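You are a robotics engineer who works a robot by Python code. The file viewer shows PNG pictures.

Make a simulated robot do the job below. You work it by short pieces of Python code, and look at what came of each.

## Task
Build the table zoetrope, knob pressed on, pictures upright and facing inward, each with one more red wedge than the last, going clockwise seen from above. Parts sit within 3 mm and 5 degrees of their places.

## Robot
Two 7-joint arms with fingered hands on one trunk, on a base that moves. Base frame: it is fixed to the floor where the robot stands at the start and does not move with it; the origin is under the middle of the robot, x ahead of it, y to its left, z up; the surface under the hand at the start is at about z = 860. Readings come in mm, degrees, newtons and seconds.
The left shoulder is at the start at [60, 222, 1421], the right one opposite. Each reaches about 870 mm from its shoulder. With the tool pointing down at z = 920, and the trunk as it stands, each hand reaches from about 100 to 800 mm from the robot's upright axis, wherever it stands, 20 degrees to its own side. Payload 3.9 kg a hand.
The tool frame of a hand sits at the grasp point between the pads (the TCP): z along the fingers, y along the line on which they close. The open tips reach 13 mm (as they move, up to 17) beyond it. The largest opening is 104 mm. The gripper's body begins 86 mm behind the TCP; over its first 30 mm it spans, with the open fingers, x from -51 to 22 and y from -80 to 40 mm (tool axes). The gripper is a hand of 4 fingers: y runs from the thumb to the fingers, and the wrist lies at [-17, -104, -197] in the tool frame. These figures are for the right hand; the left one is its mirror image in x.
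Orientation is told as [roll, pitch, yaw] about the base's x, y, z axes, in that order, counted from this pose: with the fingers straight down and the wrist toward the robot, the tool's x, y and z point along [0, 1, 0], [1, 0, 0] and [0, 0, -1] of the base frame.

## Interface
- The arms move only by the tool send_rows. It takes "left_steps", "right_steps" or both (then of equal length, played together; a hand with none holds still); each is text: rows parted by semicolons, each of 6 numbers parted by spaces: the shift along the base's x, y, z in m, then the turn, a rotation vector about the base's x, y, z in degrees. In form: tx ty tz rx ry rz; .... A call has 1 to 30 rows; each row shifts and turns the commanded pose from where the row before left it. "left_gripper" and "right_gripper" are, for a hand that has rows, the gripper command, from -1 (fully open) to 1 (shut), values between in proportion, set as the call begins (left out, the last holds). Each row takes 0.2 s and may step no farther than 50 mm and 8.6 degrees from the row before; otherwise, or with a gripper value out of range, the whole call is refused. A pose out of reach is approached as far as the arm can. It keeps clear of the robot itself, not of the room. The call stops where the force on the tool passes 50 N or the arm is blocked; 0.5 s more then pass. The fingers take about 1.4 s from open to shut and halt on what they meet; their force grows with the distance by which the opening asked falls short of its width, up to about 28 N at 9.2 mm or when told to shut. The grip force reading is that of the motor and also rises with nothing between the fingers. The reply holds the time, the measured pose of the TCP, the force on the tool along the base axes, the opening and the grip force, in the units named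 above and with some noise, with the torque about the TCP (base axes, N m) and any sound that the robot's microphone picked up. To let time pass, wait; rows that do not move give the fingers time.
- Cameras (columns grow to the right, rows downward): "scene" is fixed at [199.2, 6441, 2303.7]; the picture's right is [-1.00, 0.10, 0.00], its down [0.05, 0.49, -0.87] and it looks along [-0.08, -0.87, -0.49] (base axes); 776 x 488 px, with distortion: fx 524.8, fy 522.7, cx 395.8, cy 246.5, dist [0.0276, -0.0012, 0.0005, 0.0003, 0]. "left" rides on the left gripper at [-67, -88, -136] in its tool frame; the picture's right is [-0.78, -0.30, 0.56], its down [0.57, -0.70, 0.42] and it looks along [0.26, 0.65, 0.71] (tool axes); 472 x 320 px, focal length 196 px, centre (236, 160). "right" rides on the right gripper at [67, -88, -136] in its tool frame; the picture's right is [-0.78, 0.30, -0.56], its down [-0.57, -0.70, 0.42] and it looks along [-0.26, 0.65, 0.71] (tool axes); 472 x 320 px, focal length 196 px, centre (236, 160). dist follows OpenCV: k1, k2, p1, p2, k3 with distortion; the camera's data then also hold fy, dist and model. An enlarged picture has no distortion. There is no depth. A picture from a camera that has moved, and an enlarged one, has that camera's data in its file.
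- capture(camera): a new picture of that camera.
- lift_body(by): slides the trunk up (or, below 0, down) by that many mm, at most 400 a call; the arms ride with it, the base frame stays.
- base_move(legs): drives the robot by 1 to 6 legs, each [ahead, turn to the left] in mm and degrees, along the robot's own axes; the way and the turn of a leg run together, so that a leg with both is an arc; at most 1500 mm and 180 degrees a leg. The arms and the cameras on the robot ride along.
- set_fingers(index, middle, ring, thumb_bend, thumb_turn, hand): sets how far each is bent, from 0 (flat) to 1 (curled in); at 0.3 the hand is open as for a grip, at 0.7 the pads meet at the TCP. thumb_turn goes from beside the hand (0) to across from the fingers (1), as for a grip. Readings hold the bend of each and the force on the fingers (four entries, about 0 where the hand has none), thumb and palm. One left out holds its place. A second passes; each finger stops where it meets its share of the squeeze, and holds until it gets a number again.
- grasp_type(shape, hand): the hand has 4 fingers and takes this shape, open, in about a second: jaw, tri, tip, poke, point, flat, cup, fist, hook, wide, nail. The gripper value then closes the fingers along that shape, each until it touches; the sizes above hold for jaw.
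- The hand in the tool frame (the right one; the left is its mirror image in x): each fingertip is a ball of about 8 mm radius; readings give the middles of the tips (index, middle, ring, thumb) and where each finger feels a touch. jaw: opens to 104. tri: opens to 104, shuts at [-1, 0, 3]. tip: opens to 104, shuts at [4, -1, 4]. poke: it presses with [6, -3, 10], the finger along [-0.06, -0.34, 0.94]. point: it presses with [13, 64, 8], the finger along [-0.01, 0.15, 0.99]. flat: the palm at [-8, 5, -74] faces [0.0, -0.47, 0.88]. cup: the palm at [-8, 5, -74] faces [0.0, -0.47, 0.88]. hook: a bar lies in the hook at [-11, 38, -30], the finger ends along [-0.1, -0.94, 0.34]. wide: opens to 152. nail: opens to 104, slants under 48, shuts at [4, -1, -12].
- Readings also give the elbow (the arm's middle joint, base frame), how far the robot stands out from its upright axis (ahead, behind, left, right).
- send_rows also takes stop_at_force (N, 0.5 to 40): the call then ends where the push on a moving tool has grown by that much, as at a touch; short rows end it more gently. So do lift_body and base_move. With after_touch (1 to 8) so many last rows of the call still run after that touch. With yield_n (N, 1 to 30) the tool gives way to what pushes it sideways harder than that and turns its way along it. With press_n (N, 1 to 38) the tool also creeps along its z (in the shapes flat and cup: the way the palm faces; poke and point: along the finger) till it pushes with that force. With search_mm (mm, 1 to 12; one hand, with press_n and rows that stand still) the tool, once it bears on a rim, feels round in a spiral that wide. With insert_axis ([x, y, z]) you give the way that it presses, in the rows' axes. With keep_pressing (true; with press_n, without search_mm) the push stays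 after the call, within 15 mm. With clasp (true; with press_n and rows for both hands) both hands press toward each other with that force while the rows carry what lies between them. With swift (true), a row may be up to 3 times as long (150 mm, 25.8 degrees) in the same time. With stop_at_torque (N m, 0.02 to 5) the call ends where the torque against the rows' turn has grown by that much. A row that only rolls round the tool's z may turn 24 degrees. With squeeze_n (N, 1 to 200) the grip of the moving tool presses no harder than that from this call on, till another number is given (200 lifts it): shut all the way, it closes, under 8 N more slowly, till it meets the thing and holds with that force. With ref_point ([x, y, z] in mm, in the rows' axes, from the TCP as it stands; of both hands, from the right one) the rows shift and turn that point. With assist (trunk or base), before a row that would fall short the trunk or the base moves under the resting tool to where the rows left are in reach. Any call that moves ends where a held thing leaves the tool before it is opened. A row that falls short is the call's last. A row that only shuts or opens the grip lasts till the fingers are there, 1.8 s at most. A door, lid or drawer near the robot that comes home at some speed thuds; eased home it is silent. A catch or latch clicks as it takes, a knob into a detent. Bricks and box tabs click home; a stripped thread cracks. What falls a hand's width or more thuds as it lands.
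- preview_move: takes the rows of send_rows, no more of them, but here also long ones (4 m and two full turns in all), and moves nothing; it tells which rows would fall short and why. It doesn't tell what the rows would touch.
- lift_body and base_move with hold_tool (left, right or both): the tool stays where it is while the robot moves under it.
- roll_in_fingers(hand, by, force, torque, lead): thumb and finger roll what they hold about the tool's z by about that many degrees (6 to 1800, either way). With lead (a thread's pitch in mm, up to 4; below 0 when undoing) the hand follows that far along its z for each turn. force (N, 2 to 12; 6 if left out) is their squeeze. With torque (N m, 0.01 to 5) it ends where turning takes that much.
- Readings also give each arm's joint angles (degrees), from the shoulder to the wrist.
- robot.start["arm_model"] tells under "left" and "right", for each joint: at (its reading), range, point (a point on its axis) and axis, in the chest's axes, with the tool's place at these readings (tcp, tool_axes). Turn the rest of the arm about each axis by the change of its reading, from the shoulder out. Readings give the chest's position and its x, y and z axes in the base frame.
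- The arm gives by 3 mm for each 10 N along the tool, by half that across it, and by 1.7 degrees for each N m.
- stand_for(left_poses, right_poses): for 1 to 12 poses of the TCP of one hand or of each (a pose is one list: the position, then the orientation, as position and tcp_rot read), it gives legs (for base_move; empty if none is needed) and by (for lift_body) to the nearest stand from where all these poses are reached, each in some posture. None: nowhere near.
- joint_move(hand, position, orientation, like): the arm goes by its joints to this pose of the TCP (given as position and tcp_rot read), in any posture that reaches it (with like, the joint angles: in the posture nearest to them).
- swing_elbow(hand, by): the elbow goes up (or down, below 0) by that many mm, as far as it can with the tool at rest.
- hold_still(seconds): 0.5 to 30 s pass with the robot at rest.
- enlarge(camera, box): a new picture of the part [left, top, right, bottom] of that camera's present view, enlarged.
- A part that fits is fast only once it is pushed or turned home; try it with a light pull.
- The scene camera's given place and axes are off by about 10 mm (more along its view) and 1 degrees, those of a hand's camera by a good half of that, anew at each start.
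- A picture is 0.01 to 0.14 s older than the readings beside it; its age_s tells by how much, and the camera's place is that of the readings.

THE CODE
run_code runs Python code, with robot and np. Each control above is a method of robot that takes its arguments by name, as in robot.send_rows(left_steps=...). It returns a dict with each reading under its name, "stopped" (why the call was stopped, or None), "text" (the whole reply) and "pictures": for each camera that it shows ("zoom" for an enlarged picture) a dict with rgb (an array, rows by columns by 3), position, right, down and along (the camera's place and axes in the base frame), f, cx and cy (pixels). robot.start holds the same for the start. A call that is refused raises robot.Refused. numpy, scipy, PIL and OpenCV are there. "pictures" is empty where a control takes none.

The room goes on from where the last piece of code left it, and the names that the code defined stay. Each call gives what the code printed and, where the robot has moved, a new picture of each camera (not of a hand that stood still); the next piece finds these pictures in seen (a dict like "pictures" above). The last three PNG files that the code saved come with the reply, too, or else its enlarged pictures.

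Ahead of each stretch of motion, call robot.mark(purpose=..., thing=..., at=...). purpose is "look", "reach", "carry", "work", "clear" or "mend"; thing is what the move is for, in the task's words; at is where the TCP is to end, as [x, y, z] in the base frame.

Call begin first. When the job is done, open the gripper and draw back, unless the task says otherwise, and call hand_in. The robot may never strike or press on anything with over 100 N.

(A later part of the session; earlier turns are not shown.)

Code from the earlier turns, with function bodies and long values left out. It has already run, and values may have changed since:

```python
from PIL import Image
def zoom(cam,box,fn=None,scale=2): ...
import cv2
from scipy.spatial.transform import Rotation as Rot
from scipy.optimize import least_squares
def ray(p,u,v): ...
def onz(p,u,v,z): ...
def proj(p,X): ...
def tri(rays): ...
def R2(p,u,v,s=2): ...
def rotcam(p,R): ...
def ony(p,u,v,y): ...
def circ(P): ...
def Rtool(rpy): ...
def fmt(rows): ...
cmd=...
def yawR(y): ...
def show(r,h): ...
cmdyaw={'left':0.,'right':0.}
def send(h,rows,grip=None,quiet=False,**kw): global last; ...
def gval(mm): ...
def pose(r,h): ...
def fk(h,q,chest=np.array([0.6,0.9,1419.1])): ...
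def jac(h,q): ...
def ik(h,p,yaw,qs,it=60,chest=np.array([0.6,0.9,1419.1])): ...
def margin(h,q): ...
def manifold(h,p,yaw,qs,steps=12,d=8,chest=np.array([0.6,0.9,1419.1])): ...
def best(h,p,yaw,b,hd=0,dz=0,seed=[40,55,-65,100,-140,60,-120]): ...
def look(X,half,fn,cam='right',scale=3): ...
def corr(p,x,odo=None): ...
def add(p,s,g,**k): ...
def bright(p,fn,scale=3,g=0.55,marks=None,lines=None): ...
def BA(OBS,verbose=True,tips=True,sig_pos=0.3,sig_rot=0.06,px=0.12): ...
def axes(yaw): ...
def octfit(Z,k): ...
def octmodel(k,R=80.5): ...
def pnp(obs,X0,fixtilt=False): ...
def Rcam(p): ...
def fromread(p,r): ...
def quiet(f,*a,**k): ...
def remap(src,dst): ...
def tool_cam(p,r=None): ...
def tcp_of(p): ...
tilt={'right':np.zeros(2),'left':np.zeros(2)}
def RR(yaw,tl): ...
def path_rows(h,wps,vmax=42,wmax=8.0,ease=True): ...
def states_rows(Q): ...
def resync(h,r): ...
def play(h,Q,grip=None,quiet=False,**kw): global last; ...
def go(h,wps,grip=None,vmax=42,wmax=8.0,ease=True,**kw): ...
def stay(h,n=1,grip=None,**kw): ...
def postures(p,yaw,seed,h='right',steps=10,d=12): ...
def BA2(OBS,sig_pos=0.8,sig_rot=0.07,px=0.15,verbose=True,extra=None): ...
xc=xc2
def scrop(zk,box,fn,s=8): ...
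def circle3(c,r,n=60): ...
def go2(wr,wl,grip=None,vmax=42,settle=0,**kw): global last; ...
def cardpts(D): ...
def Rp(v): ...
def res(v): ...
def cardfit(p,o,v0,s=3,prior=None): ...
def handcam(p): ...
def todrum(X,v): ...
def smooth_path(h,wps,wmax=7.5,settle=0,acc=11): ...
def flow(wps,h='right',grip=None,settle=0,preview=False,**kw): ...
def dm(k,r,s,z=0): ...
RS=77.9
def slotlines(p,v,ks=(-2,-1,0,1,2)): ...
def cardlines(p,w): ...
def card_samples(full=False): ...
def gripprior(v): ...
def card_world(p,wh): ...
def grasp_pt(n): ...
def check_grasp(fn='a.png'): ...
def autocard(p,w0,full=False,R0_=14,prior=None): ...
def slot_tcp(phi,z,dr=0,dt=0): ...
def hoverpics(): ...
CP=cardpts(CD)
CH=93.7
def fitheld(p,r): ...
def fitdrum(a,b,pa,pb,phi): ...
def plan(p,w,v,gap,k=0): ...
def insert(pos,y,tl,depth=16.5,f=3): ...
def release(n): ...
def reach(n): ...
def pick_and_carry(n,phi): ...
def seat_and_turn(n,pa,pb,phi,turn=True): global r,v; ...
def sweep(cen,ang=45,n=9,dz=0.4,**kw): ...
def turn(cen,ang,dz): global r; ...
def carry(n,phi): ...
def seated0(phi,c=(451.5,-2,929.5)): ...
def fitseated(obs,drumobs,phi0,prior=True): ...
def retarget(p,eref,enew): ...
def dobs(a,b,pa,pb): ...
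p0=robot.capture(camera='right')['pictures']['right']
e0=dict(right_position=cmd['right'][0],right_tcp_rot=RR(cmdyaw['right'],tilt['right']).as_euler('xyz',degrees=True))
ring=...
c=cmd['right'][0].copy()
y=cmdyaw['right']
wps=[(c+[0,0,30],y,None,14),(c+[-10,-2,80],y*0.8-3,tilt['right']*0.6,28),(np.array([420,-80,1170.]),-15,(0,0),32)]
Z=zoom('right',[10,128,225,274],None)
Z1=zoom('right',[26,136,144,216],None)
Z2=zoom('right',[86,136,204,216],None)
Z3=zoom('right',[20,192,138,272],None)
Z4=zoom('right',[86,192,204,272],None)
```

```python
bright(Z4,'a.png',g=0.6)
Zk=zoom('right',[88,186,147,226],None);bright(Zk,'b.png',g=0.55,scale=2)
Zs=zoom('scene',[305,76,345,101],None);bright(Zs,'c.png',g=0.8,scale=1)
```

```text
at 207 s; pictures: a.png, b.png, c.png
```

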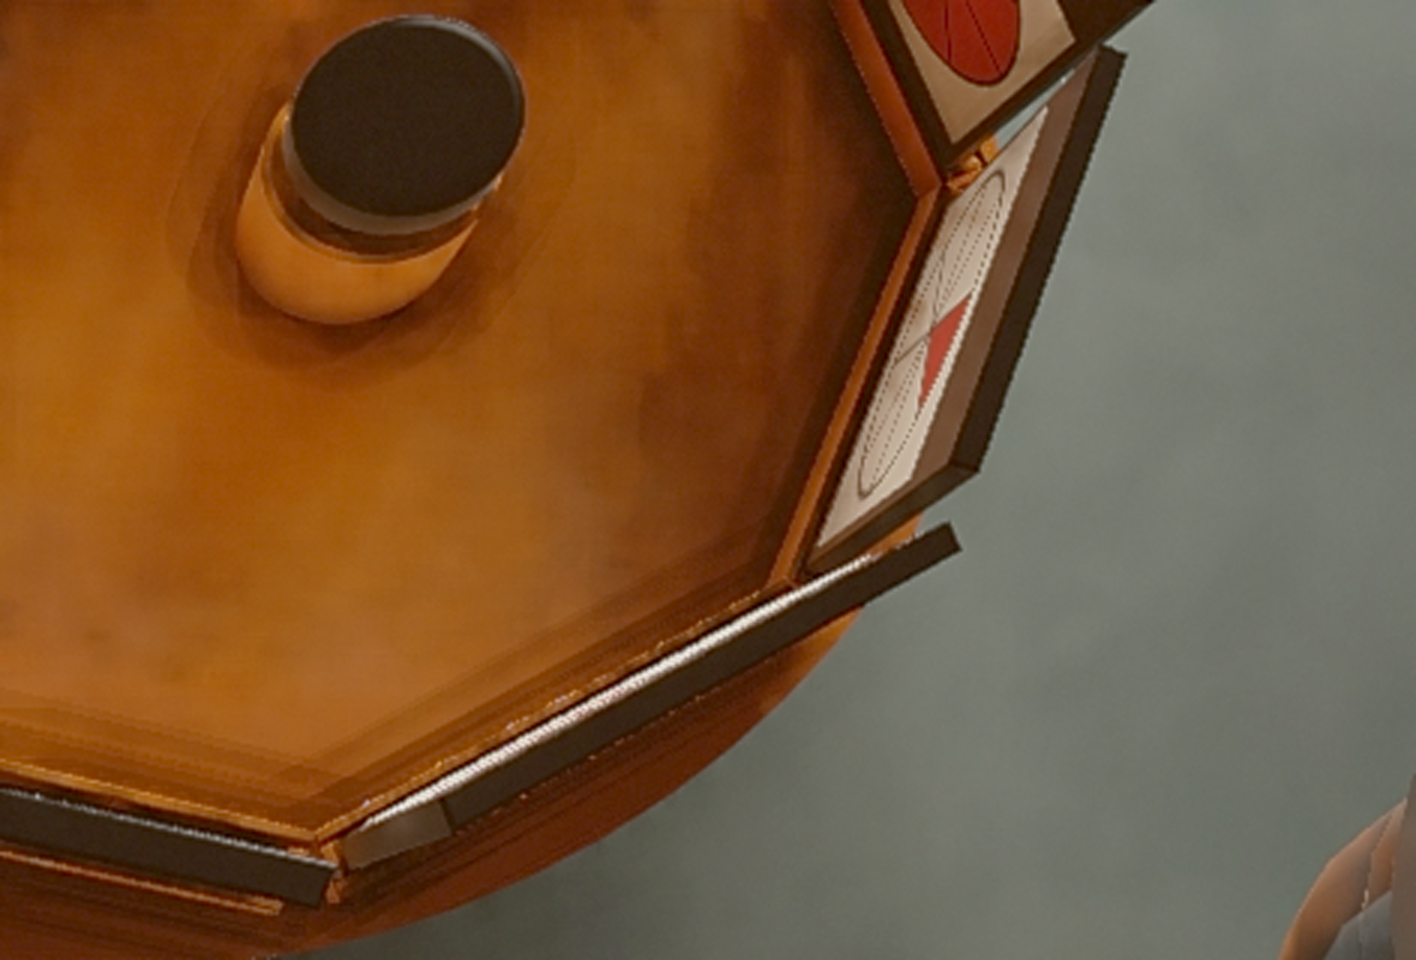

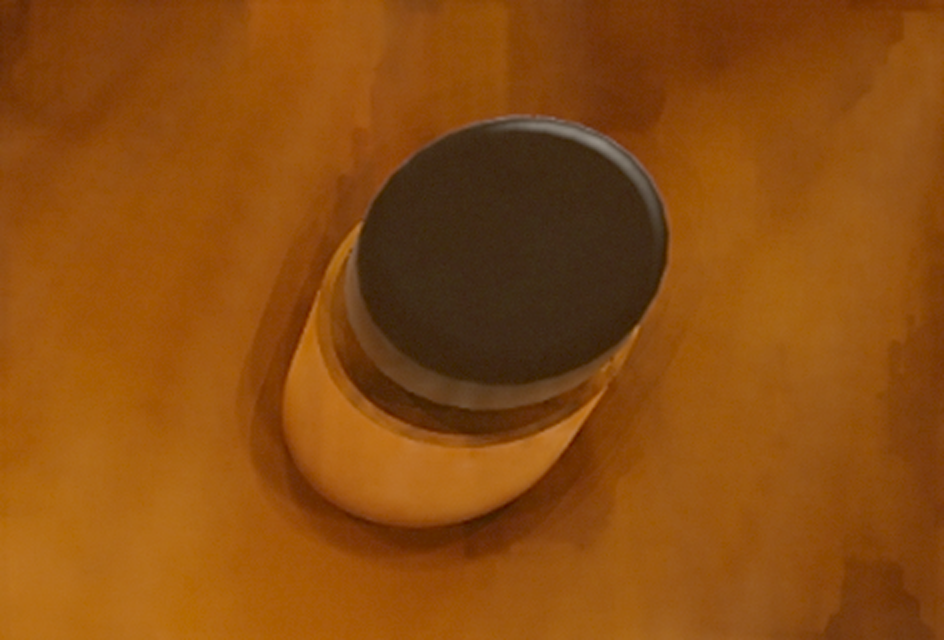

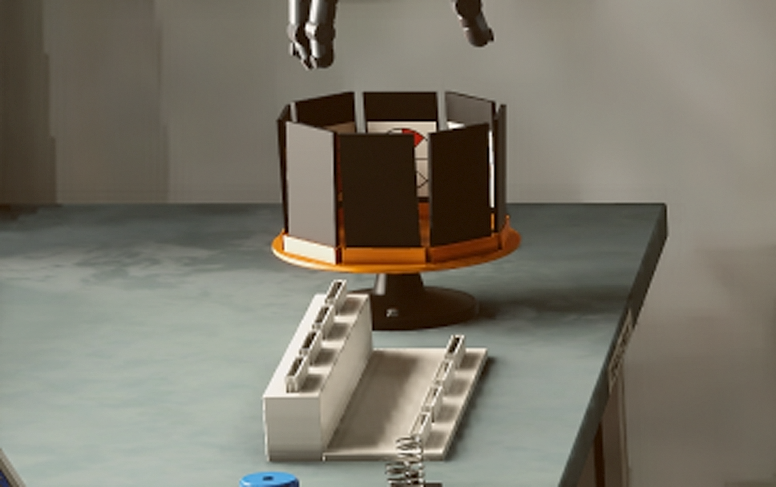

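```python
D={(3,'Z1'):dict(tbr=(549,195),tfr=(585,212),tbl=(168,646),tfl=(216,657),pTR=(583,307),pTL=(260,708),pBL=(315,845),c=(448,581),ct=(435,516),cb=(459,640)),
(2,'Z1'):dict(tbl=(649,194),tfl=(657,224),tbr=(1184,99),tfr=(1194,123),pTL=(676,292),pTR=(1152,194),pBL=(665,446),c=(908,321),ct=(922,259),cb=(895,378)),
(1,'Z2'):dict(tbl=(531,73),tfl=(521,96),tbr=(936,263),pTL=(503,178),pTR=(868,338),pBL=(441,345),pBR=(773,482),c=(649,343),ct=(681,279),cb=(620,402)),
(0,'Z2'):dict(tbl=(992,313),tfl=(972,320),tbr=(1160,667),tfr=(1143,680),pTL=(926,392),pTR=(1074,713),pBL=(821,524),pBR=(953,816),c=(940,613),ct=(986,565),cb=(899,659)),
(-1,'Z4'):dict(tbl=(1128,55),tfl=(1101,43),tbr=(979,472),tfr=(952,464),pTL=(1048,106),pTR=(911,480),pBR=(818,547),c=(931,335)),
(-2,'Z4'):dict(tbl=(962,547),tfl=(949,521),tbr=(453,836),tfr=(439,800)),
(-3,'Z3'):dict(tfl=(1127,868),tbl=(1110,906),tfr=(481,722),tbr=(452,764)),
(4,'Z3'):dict(tbl=(338,658),tfl=(389,634),tbr=(141,93),tfr=(197,75),pTR=(260,147),pTL=(431,634),pBL=(507,673),ct=(353,394),cb=(422,452))}
obs=[(globals()[z],k,n,uv) for (k,z),d in D.items() for n,uv in d.items()]
dob=[(Z1,2,'iL',(630,477)),(Z1,1,'iL',(1119,359)),(Z1,3,'iL',(312,905)),(Z2,0,'iL',(787,516)),(Z2,0,'iR',(941,857)),(Z4,-1,'iR',(788,580)),(Z4,-2,'iR',(318,837)),(Z3,4,'iL',(550,712)),(Z3,-3,'iL',(1110,837)),(Z3,3,'iL',(385,232)),(Z3,-3,'oL',(1073,912)),(Z3,-3,'oR',(503,792))]
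print([np.round(z['position'],1) for z in (Z1,Z2,Z3,Z4)])
def samecam(z,ref):
    q=dict(z)
    for k in('position','right','down','along'): q[k]=ref[k]
    return q
def fitall(obs,dob,ts=1.0):
    M=dict(oL=(82.3,30.5),oR=(82.3,-30.5),iL=(74,30.6),iR=(74,-30.6));ks=sorted({o[1] for o in obs});n_=len(ks)
    Q={id(p):corr(samecam(p,Z1),xc) for p,_,_,_ in obs+dob}
    def card(v,j,k):
        a=v[7+5*j:12+5*j];R=yawR(45*k+a[3]).as_matrix()@Rot.from_rotvec([0,np.radians(a[2]),0]).as_matrix()
        return R,dm(k,RS+a[0],a[1],-12.3+v[6]+a[4])
    def res(v):
        e=[]
        for p,k,n,uv in dob: e+=list((proj(Q[id(p)],Rp(v)@dm(k,*M[n])+v[:3])[0]-np.array(uv)/3)*196/p['f']/0.25)
        for p,k,n,uv in obs:
            R,B=card(v,ks.index(k),k);X=Rp(v)@(R@(np.array(CP[n],float)+[0,0,CH])+B)+v[:3]
            e+=list((proj(Q[id(p)],X)[0]-np.array(uv)/3)*196/p['f']/0.2)
        return np.r_[e,v[3:5]/ts,v[6]/1.5,np.ravel(v[7:].reshape(-1,5)/[0.5,1,10,1,1.0])]
    s=least_squares(res,np.r_[452,-2,929.5,0,0,-51,0,np.zeros(5*n_)]);v=s.x
    print('drum',v[:7],'max res',(np.abs(s.fun[:2*(len(obs)+len(dob))]).max()*0.22).round(2))
    for j,k in enumerate(ks):
        a=v[7+5*j:12+5*j];print('card',(8-k-1)%8+1,'bottom r,t',a[:2],'lean out %.1f yaw %.1f dz %.1f'%tuple(a[2:]),' middle off: radial %.1f, all %.1f'%(a[0]+CH/2*np.sin(np.radians(a[2])),np.hypot(a[0]+CH/2*np.sin(np.radians(a[2])),a[1])))
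    return v
vv=fitall(obs,dob)
```

```text
[array([ 351.8,    7. , 1308.8]), array([ 351.8,    7. , 1308.8]), array([ 351.8,    7. , 1308.8]), array([ 351.8,    7. , 1308.8])]
drum [450.9   -2.5  928.35   0.01  -0.25 -49.87   0.76] max res 0.5
card 3 bottom r,t [ 0.   -0.57] lean out 3.0 yaw 0.1 dz -0.2  middle off: radial 2.4, all 2.5
card 2 bottom r,t [ 0.   -0.08] lean out -0.1 yaw 0.0 dz 0.5  middle off: radial -0.1, all 0.1
card 1 bottom r,t [0.33 0.23] lean out -3.0 yaw 0.3 dz -0.2  middle off: radial -2.2, all 2.2
card 8 bottom r,t [0.52 0.28] lean out 0.4 yaw -0.1 dz 0.2  middle off: radial 0.8, all 0.9
card 7 bottom r,t [0.69 0.3 ] lean out 0.3 yaw 0.1 dz -0.1  middle off: radial 0.9, all 1.0
card 6 bottom r,t [ 0.44 -0.27] lean out -3.0 yaw -0.2 dz 0.4  middle off: radial -2.0, all 2.0
card 5 bottom r,t [ 0.43 -1.39] lean out 0.1 yaw -0.2 dz -0.1  middle off: radial 0.5, all 1.5
card 4 bottom r,t [-0.33 -1.4 ] lean out 3.1 yaw -0.2 dz -0.2  middle off: radial 2.2, all 2.6
at 207 s; pictures: none, as the robot has not moved
```

```python
Zn=zoom('right',[10,128,225,274],None)
a=Z['rgb'].astype(float).mean(2);b=Zn['rgb'].astype(float).mean(2)
ov=np.stack([a,b,b],2);ov=(255*(ov/255)**0.6).astype(np.uint8)
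Image.fromarray(ov).resize((1416,960),Image.LANCZOS).save('a.png')
s0=robot.start['pictures']['scene']['rgb'];s1=robot.capture(camera='scene')['pictures']['scene']['rgb']
cr=lambda s: cv2.resize(s[10:190,280:400],None,fx=5,fy=5,interpolation=cv2.INTER_CUBIC)
Image.fromarray(np.hstack([cr(s0),cr(s1)])).save('b.png')
pl=robot.capture(camera='left')['pictures']['left'];bright(pl,'c.png',g=0.7,scale=2)
```

```text
at 211 s; pictures: a.png, b.png, c.png
```

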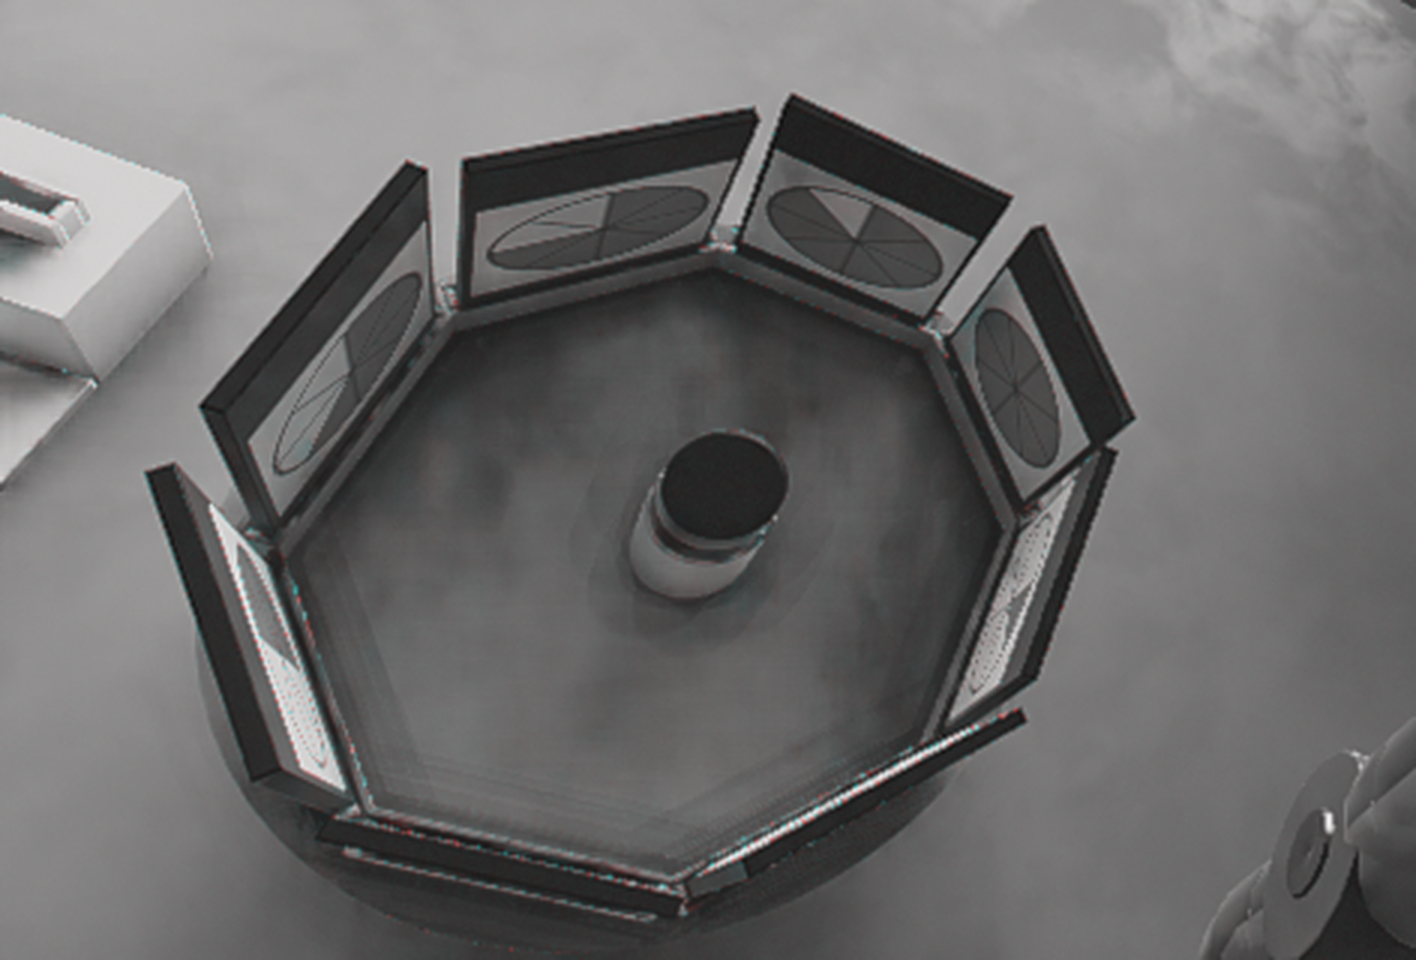

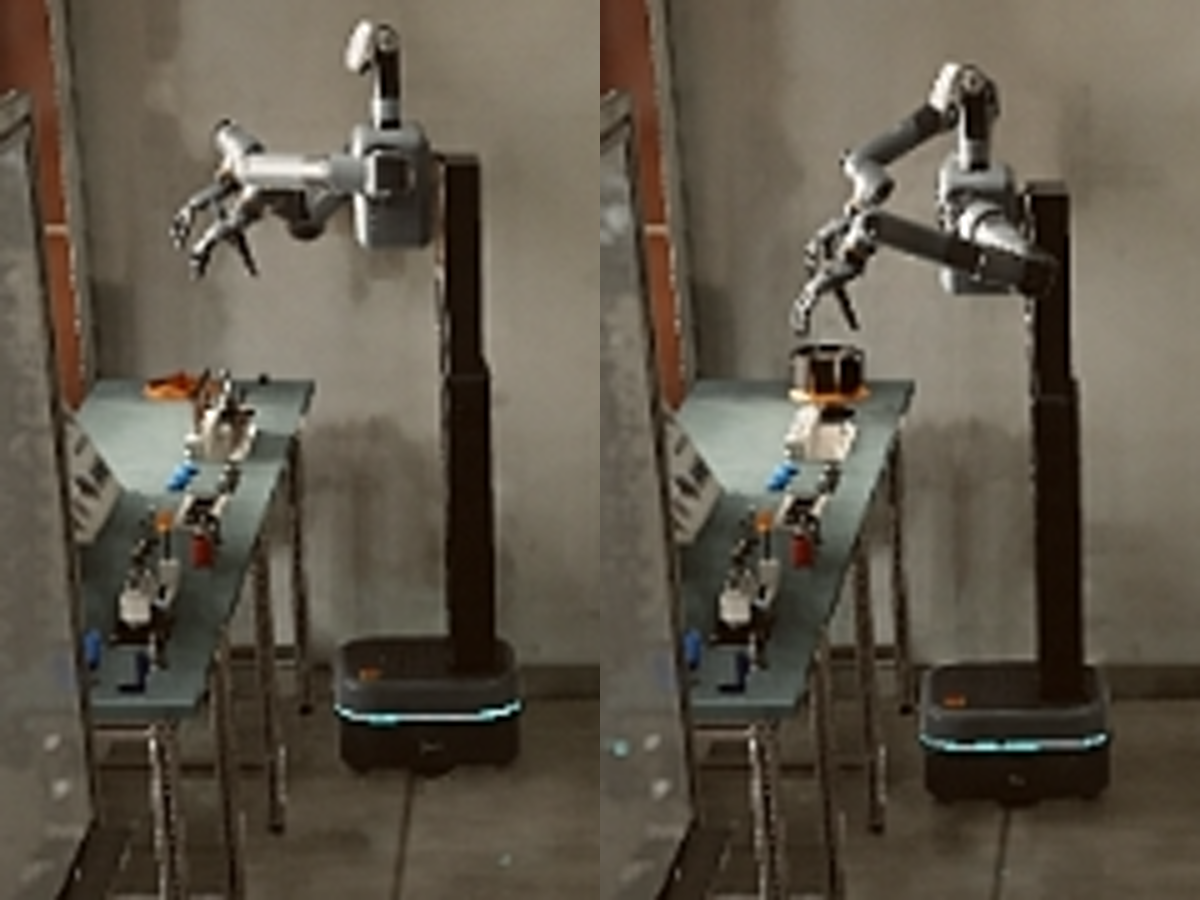

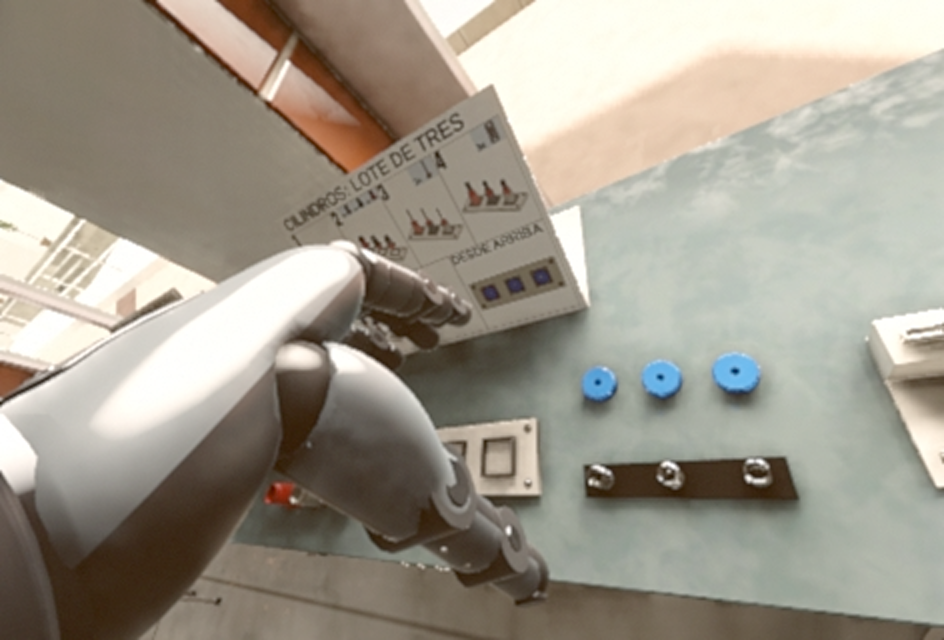

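Request:
hand_in()

```text
Handed in.
```

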